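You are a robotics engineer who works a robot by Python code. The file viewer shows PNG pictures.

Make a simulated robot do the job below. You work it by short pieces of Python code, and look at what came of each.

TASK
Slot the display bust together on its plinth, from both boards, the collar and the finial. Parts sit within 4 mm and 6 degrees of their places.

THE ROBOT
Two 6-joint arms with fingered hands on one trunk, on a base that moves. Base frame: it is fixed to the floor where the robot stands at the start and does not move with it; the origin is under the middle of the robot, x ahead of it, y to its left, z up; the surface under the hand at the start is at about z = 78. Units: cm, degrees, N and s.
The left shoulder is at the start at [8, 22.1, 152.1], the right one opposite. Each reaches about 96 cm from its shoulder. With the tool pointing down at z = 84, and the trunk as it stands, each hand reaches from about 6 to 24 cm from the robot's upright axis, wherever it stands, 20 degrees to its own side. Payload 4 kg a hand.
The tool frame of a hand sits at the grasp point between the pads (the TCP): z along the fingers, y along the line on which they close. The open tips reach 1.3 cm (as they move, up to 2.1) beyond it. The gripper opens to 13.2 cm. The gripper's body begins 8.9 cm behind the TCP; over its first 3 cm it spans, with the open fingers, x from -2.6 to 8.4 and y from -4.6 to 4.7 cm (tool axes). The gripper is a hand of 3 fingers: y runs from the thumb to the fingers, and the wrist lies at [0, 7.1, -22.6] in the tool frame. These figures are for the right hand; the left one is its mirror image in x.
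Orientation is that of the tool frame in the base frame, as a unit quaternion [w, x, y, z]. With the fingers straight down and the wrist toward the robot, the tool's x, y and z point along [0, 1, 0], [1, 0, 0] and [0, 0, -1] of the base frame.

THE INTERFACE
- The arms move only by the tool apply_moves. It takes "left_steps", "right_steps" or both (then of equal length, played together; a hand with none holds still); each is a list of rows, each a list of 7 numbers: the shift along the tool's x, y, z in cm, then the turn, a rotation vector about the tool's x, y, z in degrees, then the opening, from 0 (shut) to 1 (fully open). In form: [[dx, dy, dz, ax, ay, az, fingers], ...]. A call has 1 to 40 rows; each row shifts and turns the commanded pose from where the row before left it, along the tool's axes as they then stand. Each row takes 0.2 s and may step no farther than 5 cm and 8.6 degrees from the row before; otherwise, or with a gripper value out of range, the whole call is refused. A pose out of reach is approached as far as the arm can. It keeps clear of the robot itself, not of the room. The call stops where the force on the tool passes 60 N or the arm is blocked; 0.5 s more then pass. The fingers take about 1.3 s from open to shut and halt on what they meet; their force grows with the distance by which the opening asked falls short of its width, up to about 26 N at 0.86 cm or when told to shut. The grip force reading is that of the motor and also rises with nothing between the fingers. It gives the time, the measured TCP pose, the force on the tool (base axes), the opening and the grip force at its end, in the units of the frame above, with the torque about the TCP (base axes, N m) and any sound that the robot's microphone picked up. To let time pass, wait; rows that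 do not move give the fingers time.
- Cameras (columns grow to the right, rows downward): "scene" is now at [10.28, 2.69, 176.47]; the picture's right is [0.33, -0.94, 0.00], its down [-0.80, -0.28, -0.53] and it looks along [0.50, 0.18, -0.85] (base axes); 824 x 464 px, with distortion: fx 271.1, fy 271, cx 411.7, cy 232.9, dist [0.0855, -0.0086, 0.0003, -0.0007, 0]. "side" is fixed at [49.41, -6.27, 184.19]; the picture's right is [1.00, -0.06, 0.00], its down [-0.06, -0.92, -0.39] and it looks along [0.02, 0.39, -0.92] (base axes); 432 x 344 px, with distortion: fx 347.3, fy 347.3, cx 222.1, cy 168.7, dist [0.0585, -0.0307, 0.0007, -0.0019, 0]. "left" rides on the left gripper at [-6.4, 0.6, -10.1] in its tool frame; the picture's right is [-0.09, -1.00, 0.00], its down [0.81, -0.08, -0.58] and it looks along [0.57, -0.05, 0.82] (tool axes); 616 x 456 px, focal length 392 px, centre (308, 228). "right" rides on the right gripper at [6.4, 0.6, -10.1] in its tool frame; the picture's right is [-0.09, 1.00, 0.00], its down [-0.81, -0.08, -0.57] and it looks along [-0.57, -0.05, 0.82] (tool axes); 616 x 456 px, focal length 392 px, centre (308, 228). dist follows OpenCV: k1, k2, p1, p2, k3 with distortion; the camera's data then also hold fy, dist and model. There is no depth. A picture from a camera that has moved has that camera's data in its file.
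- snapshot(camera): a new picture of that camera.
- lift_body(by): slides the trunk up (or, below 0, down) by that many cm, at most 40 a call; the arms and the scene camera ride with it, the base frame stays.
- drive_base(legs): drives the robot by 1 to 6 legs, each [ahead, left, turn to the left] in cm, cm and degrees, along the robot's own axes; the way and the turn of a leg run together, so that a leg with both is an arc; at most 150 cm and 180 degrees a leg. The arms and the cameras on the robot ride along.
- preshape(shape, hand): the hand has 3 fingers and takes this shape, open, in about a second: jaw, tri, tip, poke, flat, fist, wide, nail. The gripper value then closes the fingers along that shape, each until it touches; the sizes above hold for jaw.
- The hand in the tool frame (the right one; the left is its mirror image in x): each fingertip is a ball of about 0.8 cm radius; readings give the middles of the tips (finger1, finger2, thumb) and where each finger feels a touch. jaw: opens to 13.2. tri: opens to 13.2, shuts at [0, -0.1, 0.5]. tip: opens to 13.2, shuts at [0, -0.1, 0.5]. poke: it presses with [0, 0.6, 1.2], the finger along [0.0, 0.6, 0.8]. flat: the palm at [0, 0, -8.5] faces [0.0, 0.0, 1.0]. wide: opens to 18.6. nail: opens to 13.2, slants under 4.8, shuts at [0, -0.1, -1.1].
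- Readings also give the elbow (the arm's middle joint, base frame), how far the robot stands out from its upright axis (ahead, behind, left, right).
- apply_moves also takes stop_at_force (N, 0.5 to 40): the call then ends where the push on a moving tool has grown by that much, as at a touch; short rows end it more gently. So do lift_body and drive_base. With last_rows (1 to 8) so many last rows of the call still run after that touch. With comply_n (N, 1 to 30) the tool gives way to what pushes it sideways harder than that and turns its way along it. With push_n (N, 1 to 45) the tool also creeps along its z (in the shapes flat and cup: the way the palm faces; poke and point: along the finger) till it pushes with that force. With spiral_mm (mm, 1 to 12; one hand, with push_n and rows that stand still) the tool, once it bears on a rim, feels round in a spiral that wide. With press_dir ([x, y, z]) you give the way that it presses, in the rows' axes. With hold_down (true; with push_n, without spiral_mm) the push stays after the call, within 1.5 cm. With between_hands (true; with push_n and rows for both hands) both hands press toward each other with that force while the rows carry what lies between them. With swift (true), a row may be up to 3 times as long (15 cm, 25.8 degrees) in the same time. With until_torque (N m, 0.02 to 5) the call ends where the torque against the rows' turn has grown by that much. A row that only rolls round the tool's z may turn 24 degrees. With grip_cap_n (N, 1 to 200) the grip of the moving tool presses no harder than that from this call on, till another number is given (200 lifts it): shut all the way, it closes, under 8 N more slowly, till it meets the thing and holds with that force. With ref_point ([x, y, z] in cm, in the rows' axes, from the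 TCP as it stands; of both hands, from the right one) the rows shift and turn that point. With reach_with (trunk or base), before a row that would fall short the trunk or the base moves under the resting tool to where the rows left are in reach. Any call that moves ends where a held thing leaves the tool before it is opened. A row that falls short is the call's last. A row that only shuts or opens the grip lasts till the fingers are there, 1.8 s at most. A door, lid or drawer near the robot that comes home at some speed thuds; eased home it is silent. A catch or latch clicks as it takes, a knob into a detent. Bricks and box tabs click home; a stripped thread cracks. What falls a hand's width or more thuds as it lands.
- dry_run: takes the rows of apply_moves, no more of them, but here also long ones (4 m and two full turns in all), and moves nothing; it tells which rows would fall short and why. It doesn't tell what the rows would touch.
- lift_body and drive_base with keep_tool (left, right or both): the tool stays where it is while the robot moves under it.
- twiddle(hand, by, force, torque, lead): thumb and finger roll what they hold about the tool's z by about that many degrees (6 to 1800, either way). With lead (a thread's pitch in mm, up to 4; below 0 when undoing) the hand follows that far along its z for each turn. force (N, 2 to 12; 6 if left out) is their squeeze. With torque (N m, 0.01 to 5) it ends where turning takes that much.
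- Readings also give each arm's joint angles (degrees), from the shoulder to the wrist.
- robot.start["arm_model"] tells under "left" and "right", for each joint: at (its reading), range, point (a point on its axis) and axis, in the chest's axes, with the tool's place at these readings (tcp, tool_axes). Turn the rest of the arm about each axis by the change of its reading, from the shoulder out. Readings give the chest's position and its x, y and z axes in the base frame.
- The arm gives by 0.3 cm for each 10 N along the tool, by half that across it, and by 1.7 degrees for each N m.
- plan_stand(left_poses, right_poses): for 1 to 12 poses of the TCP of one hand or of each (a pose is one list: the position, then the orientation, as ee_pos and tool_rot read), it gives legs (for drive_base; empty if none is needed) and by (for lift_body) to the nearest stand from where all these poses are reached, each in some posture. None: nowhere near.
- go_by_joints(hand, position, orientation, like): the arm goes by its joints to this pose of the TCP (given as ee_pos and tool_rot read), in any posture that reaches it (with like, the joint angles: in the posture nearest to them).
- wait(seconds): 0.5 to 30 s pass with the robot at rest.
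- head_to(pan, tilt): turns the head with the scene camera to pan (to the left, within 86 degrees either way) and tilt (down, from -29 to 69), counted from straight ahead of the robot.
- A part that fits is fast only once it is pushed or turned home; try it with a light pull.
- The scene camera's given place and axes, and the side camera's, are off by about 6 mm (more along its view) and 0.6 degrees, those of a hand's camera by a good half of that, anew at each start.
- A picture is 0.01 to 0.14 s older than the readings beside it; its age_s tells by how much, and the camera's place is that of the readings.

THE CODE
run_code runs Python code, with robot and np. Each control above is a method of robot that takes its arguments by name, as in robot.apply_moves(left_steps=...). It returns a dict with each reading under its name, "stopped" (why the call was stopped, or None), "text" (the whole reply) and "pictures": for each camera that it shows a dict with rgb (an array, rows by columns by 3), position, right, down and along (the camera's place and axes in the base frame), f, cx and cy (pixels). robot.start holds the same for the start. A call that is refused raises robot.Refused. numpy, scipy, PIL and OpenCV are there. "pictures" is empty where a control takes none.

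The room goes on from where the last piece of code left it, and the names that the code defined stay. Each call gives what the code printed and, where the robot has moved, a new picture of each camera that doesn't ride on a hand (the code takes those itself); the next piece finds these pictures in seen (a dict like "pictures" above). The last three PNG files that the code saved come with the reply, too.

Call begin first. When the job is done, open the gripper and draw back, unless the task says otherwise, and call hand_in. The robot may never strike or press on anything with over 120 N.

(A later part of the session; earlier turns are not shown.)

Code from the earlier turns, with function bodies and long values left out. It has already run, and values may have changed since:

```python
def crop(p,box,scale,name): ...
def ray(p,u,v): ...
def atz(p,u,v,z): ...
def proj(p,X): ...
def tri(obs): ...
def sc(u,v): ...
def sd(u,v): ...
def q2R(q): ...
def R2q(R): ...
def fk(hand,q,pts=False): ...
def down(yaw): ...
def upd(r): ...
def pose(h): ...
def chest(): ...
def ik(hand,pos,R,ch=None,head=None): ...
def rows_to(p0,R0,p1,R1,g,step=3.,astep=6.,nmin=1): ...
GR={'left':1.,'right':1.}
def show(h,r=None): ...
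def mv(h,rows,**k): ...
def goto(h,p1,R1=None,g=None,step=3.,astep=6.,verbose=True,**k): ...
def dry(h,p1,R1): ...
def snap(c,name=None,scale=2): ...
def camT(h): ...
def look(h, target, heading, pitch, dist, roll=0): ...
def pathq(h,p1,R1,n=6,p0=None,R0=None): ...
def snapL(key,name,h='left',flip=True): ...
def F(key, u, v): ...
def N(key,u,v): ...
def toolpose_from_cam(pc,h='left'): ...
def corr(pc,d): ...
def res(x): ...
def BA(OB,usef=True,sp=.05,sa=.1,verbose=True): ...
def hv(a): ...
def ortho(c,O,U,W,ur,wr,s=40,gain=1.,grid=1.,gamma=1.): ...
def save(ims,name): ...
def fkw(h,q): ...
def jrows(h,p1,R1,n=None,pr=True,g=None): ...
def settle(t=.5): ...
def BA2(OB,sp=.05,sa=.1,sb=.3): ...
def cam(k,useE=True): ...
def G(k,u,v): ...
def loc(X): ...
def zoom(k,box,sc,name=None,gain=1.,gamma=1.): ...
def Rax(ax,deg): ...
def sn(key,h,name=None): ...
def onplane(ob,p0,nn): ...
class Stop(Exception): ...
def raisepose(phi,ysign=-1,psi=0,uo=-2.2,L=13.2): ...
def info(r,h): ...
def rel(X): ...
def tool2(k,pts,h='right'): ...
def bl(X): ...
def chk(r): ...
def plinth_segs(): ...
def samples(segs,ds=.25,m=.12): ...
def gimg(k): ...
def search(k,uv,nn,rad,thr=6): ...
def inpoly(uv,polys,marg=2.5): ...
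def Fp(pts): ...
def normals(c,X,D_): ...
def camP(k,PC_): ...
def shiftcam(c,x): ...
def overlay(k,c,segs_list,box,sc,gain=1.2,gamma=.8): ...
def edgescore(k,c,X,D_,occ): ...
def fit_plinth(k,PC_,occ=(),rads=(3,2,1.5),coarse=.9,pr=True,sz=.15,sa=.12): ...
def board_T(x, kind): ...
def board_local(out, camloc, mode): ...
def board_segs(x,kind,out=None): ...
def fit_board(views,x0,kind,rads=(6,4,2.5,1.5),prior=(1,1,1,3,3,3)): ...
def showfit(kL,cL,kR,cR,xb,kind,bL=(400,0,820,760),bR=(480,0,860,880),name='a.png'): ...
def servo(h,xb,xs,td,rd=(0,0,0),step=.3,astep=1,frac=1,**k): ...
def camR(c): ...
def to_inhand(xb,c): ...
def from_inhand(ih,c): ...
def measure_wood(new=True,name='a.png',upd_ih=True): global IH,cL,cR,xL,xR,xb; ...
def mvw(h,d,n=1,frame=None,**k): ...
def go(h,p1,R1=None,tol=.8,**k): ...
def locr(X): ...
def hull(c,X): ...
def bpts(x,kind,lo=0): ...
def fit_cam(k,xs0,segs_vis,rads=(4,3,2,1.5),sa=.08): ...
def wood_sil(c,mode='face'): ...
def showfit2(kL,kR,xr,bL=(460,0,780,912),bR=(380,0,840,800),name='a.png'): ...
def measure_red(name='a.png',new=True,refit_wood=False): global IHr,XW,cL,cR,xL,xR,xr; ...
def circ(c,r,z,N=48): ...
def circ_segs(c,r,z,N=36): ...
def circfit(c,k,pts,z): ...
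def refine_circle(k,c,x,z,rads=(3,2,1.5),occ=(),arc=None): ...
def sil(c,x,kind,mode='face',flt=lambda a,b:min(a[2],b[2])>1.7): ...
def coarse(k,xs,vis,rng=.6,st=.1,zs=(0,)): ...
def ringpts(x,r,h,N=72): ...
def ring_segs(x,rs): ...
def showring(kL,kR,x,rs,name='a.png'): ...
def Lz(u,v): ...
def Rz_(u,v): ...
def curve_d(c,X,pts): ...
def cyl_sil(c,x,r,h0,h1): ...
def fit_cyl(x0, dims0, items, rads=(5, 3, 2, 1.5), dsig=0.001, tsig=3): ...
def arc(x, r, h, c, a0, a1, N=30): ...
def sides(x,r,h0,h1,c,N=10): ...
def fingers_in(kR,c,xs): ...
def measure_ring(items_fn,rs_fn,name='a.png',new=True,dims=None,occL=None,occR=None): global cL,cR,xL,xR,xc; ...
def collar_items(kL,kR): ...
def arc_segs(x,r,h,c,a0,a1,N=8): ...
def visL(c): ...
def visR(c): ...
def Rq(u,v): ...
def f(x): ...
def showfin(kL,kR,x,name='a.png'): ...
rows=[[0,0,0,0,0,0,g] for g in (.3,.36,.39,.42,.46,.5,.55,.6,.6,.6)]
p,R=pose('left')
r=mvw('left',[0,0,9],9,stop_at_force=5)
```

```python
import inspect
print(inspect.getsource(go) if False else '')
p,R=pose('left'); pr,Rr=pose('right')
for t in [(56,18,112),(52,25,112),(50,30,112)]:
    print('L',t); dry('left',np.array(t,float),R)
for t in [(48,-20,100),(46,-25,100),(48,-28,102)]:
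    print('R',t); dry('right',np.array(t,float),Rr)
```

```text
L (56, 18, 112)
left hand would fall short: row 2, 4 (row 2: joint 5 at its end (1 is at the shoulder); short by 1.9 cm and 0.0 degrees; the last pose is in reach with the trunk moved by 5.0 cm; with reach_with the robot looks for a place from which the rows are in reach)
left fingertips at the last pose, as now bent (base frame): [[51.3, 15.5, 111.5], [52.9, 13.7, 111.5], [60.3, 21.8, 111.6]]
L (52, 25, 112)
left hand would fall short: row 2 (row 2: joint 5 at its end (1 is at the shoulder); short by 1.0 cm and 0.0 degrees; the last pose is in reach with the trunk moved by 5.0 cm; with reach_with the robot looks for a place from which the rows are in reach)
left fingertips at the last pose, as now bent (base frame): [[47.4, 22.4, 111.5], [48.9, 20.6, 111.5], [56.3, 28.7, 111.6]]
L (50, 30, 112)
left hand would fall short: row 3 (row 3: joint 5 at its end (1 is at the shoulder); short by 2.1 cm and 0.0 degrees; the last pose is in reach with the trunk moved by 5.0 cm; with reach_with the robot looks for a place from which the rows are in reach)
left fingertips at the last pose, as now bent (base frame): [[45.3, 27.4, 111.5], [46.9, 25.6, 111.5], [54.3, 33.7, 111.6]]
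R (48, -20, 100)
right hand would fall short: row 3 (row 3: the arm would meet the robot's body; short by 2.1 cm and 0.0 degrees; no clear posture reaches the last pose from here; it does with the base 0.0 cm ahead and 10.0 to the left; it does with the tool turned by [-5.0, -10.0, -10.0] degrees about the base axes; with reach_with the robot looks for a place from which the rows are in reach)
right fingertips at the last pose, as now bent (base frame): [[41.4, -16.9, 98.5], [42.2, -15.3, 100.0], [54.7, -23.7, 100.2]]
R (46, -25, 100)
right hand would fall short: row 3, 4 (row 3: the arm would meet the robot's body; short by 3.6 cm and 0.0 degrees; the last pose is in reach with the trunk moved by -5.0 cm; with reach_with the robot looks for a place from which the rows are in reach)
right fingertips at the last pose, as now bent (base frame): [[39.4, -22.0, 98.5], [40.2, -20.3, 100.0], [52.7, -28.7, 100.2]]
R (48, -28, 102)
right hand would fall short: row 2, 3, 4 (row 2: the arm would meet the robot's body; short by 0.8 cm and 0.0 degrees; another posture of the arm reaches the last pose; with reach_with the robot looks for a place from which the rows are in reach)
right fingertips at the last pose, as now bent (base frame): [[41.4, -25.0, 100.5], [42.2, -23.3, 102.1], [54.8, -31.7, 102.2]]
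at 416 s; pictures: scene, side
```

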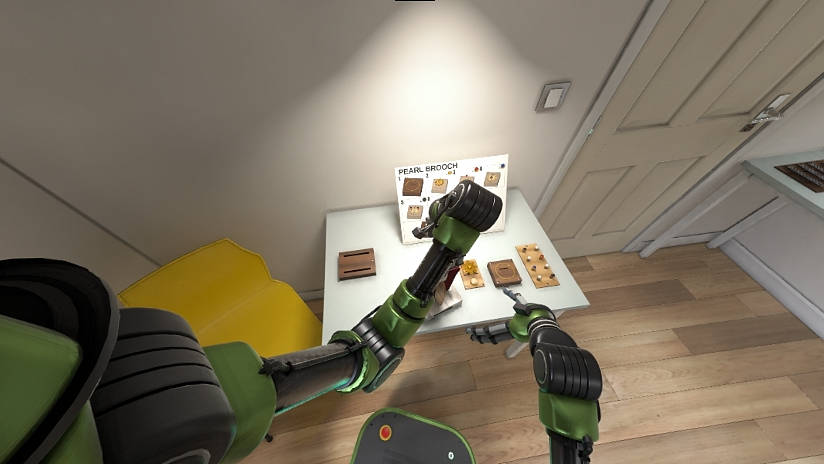

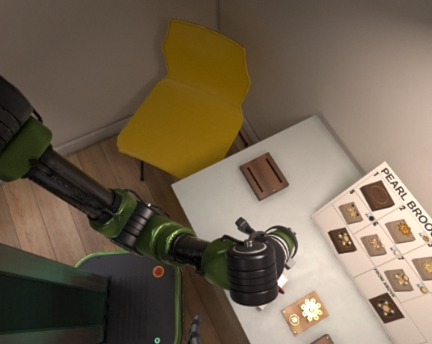

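```python
r=robot.lift_body(by=8); upd(r); print(r['stopped']); show('left'); show('right')
print([l for l in r['text'].split('\n') if 'chest' in l or 'base' in l][:6])
r=robot.drive_base(legs=[[-7.8,0,0]]); upd(r); print(r['stopped']); show('left'); show('right')
p,R=pose('left'); pr,Rr=pose('right')
for t in [(48,20,p[2]),(48,25,p[2]-2),(50,28,p[2]-3)]:
    print('L',t); dry('left',np.array(t,float),R)
```

```text
None
left t 417.2 pos [ 59.53   3.83 116.85] yaw -138.7 z [ 0.  0. -1.] F [0.8, 0.0, 0.8] M [0.01, -0.01, -0.02] w 9.15 gf 0.0 q [-30.6, 23.0, 0.0, 113.5, -42.6, -114.6, -133.9] stop None
right t 417.2 pos [ 49.87 -11.07 108.03] yaw 150.0 z [ 0.36  0.55 -0.76] F [0.2, -0.1, 0.5] M [-0.02, 0.0, 0.03] w 13.2 gf 0.0 q [-7.1, -25.9, 0.0, 139.4, -0.2, -56.3, -128.9] stop None
['chest position: [7.9, -0.06, 150.07]', 'chest axes: [[1.0, -0.0038, -0.0011], [0.0038, 1.0, 0.0004], [0.0011, -0.0004, 1.0]]']
None
left t 419.1 pos [ 52.15   4.02 116.58] yaw -138.6 z [ 0.  0. -1.] F [0.7, -0.3, 0.0] M [0.0, 0.01, 0.0] w 9.15 gf 0.1 q [-30.5, 23.2, 0.0, 113.5, -42.6, -114.7, -134.0] stop None
right t 419.1 pos [ 42.58 -11.13 108.01] yaw 150.3 z [ 0.36  0.55 -0.76] F [0.1, -0.1, -0.2] M [0.03, 0.01, 0.04] w 13.2 gf 0.0 q [-6.9, -25.7, 0.0, 139.4, -0.1, -56.6, -129.1] stop None
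L (48, 20, np.float64(116.58))
every row is in reach
left fingertips at the last pose, as now bent (base frame): [[42.9, 17.4, 116.2], [44.5, 15.6, 116.2], [51.9, 23.7, 116.3]]
L (48, 25, np.float64(114.58))
every row is in reach
left fingertips at the last pose, as now bent (base frame): [[42.9, 22.4, 114.2], [44.5, 20.6, 114.2], [51.9, 28.7, 114.3]]
L (50, 28, np.float64(113.58))
every row is in reach
left fingertips at the last pose, as now bent (base frame): [[44.9, 25.4, 113.2], [46.5, 23.6, 113.2], [53.8, 31.7, 113.3]]
at 419 s; pictures: scene, side
```

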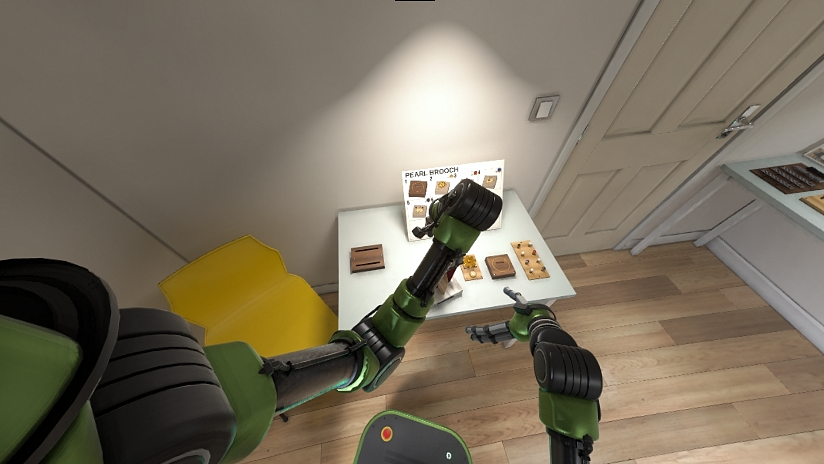

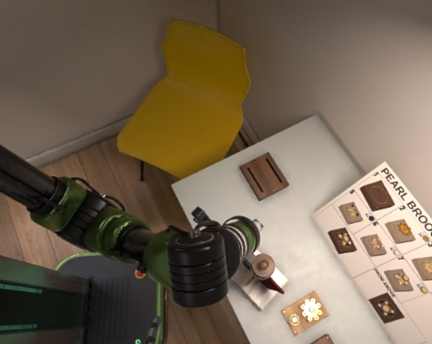

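```python
p,R=pose('left')
try:
    go('left',np.array([48,25,114.6]),R,g=1.0)
except Exception as e: print('E',e)
GR['left']=1.0
settle(1.0); show('left'); show('right')
sn('endR','right','a.png'); sn('endL','left','c.png')
from PIL import Image
s=robot.snapshot(camera='side')['pictures']['side']['rgb']; c=robot.snapshot(camera='scene')['pictures']['scene']['rgb']
A=Image.fromarray(s[190:344,200:354]).resize((616,616),Image.LANCZOS); B=Image.fromarray(c[200:340,400:540]).resize((616,616),Image.LANCZOS)
W=Image.new('RGB',(1232,616)); W.paste(A,(0,0)); W.paste(B,(616,0)); W.save('b.png')
```

```text
left t 421.4 pos [ 47.6   25.33 114.69] yaw -138.6 z [ 0.  0. -1.] F [-0.5, 0.2, 0.3] M [-0.01, 0.0, 0.01] w 13.18 gf 0.1 q [-2.5, 8.5, 0.0, 131.8, -27.9, -106.8, -152.3] stop None
left t 422.4 pos [ 47.62  25.34 114.72] yaw -138.6 z [ 0.  0. -1.] F [-0.4, 0.3, 0.3] M [0.01, 0.01, -0.03] w 13.18 gf 0.1 q [-2.5, 8.6, 0.0, 131.7, -28.0, -106.8, -152.3] stop None
right t 422.4 pos [ 42.26 -10.84 108.19] yaw 150.1 z [ 0.36  0.54 -0.76] F [-0.5, 0.4, -0.2] M [0.0, 0.01, -0.01] w 13.2 gf 0.1 q [-6.9, -25.7, 0.0, 139.4, -0.1, -56.5, -129.1] stop None
at 422 s; pictures: scene, side, a.png, c.png, b.png
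```

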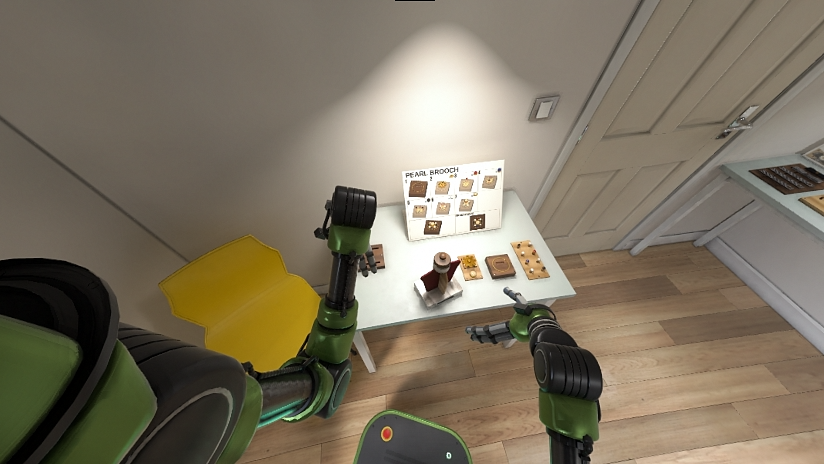

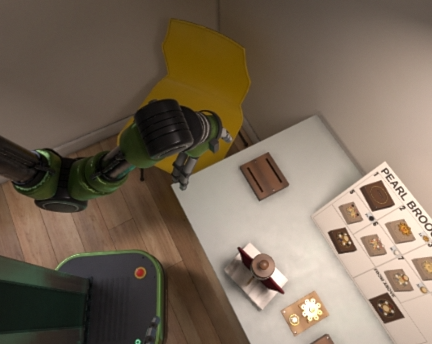

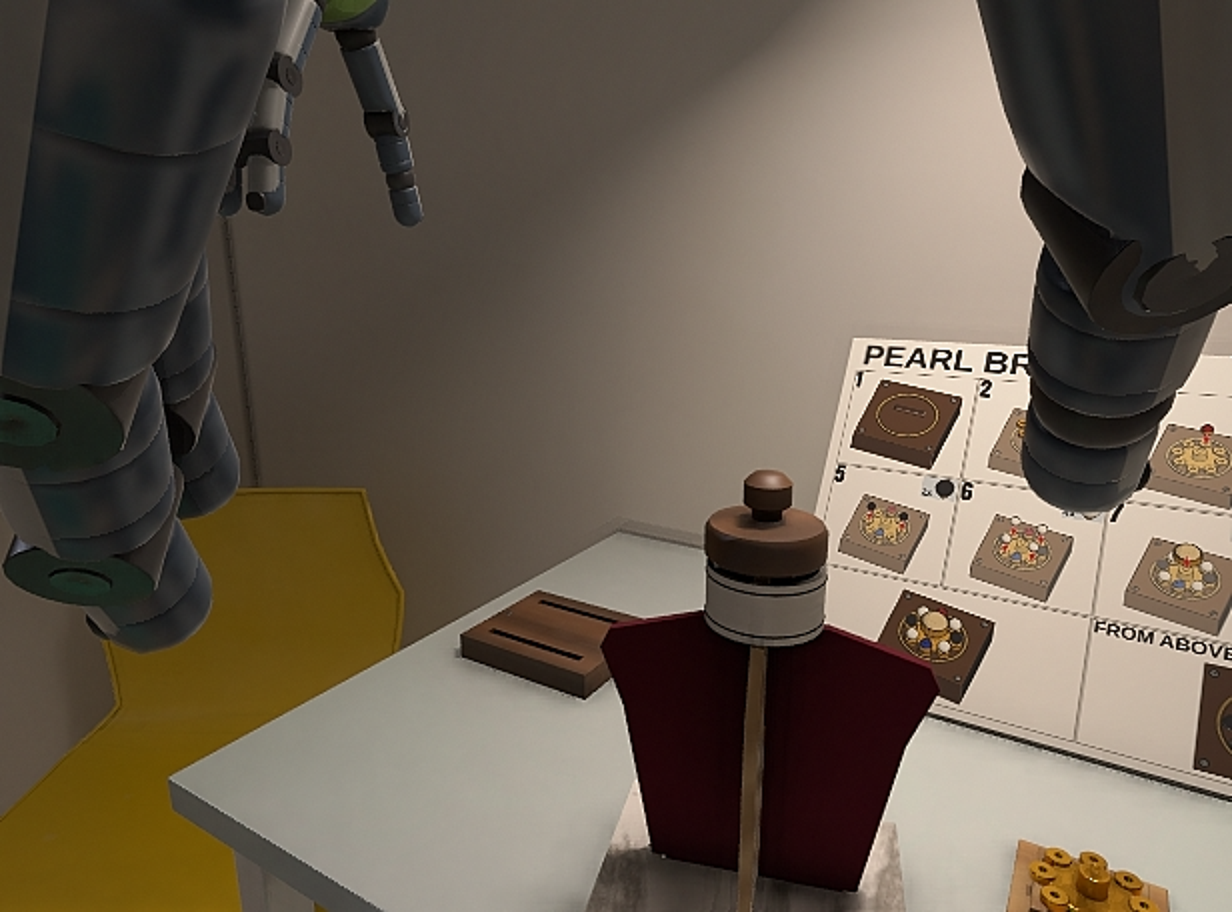

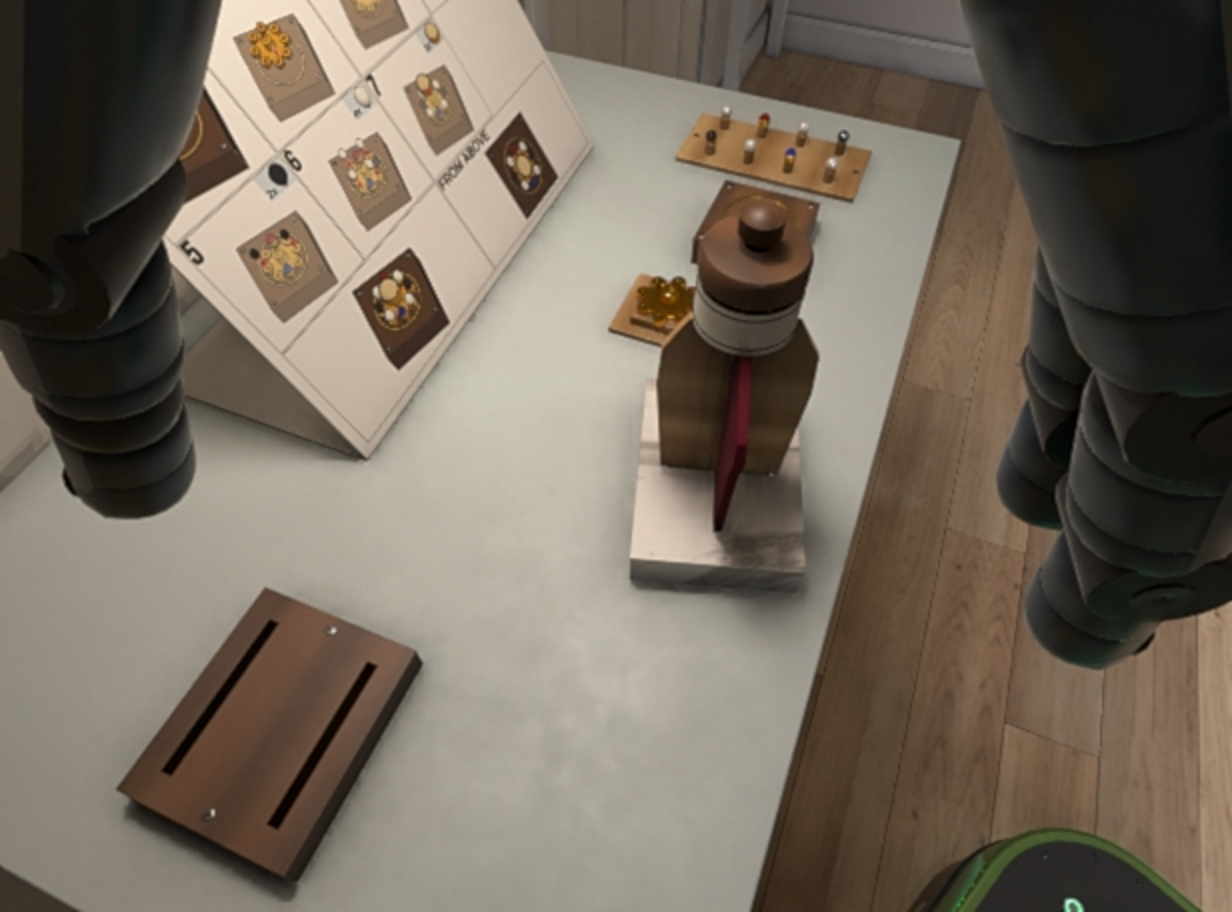

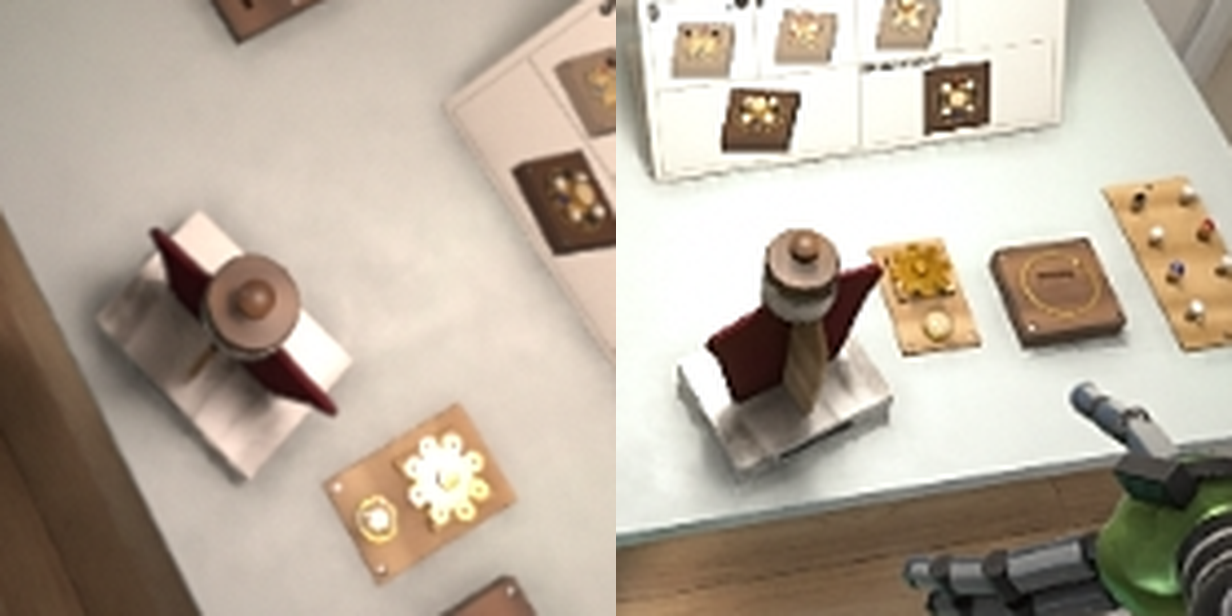

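Request:
hand_in()

```text
Handed in.
```

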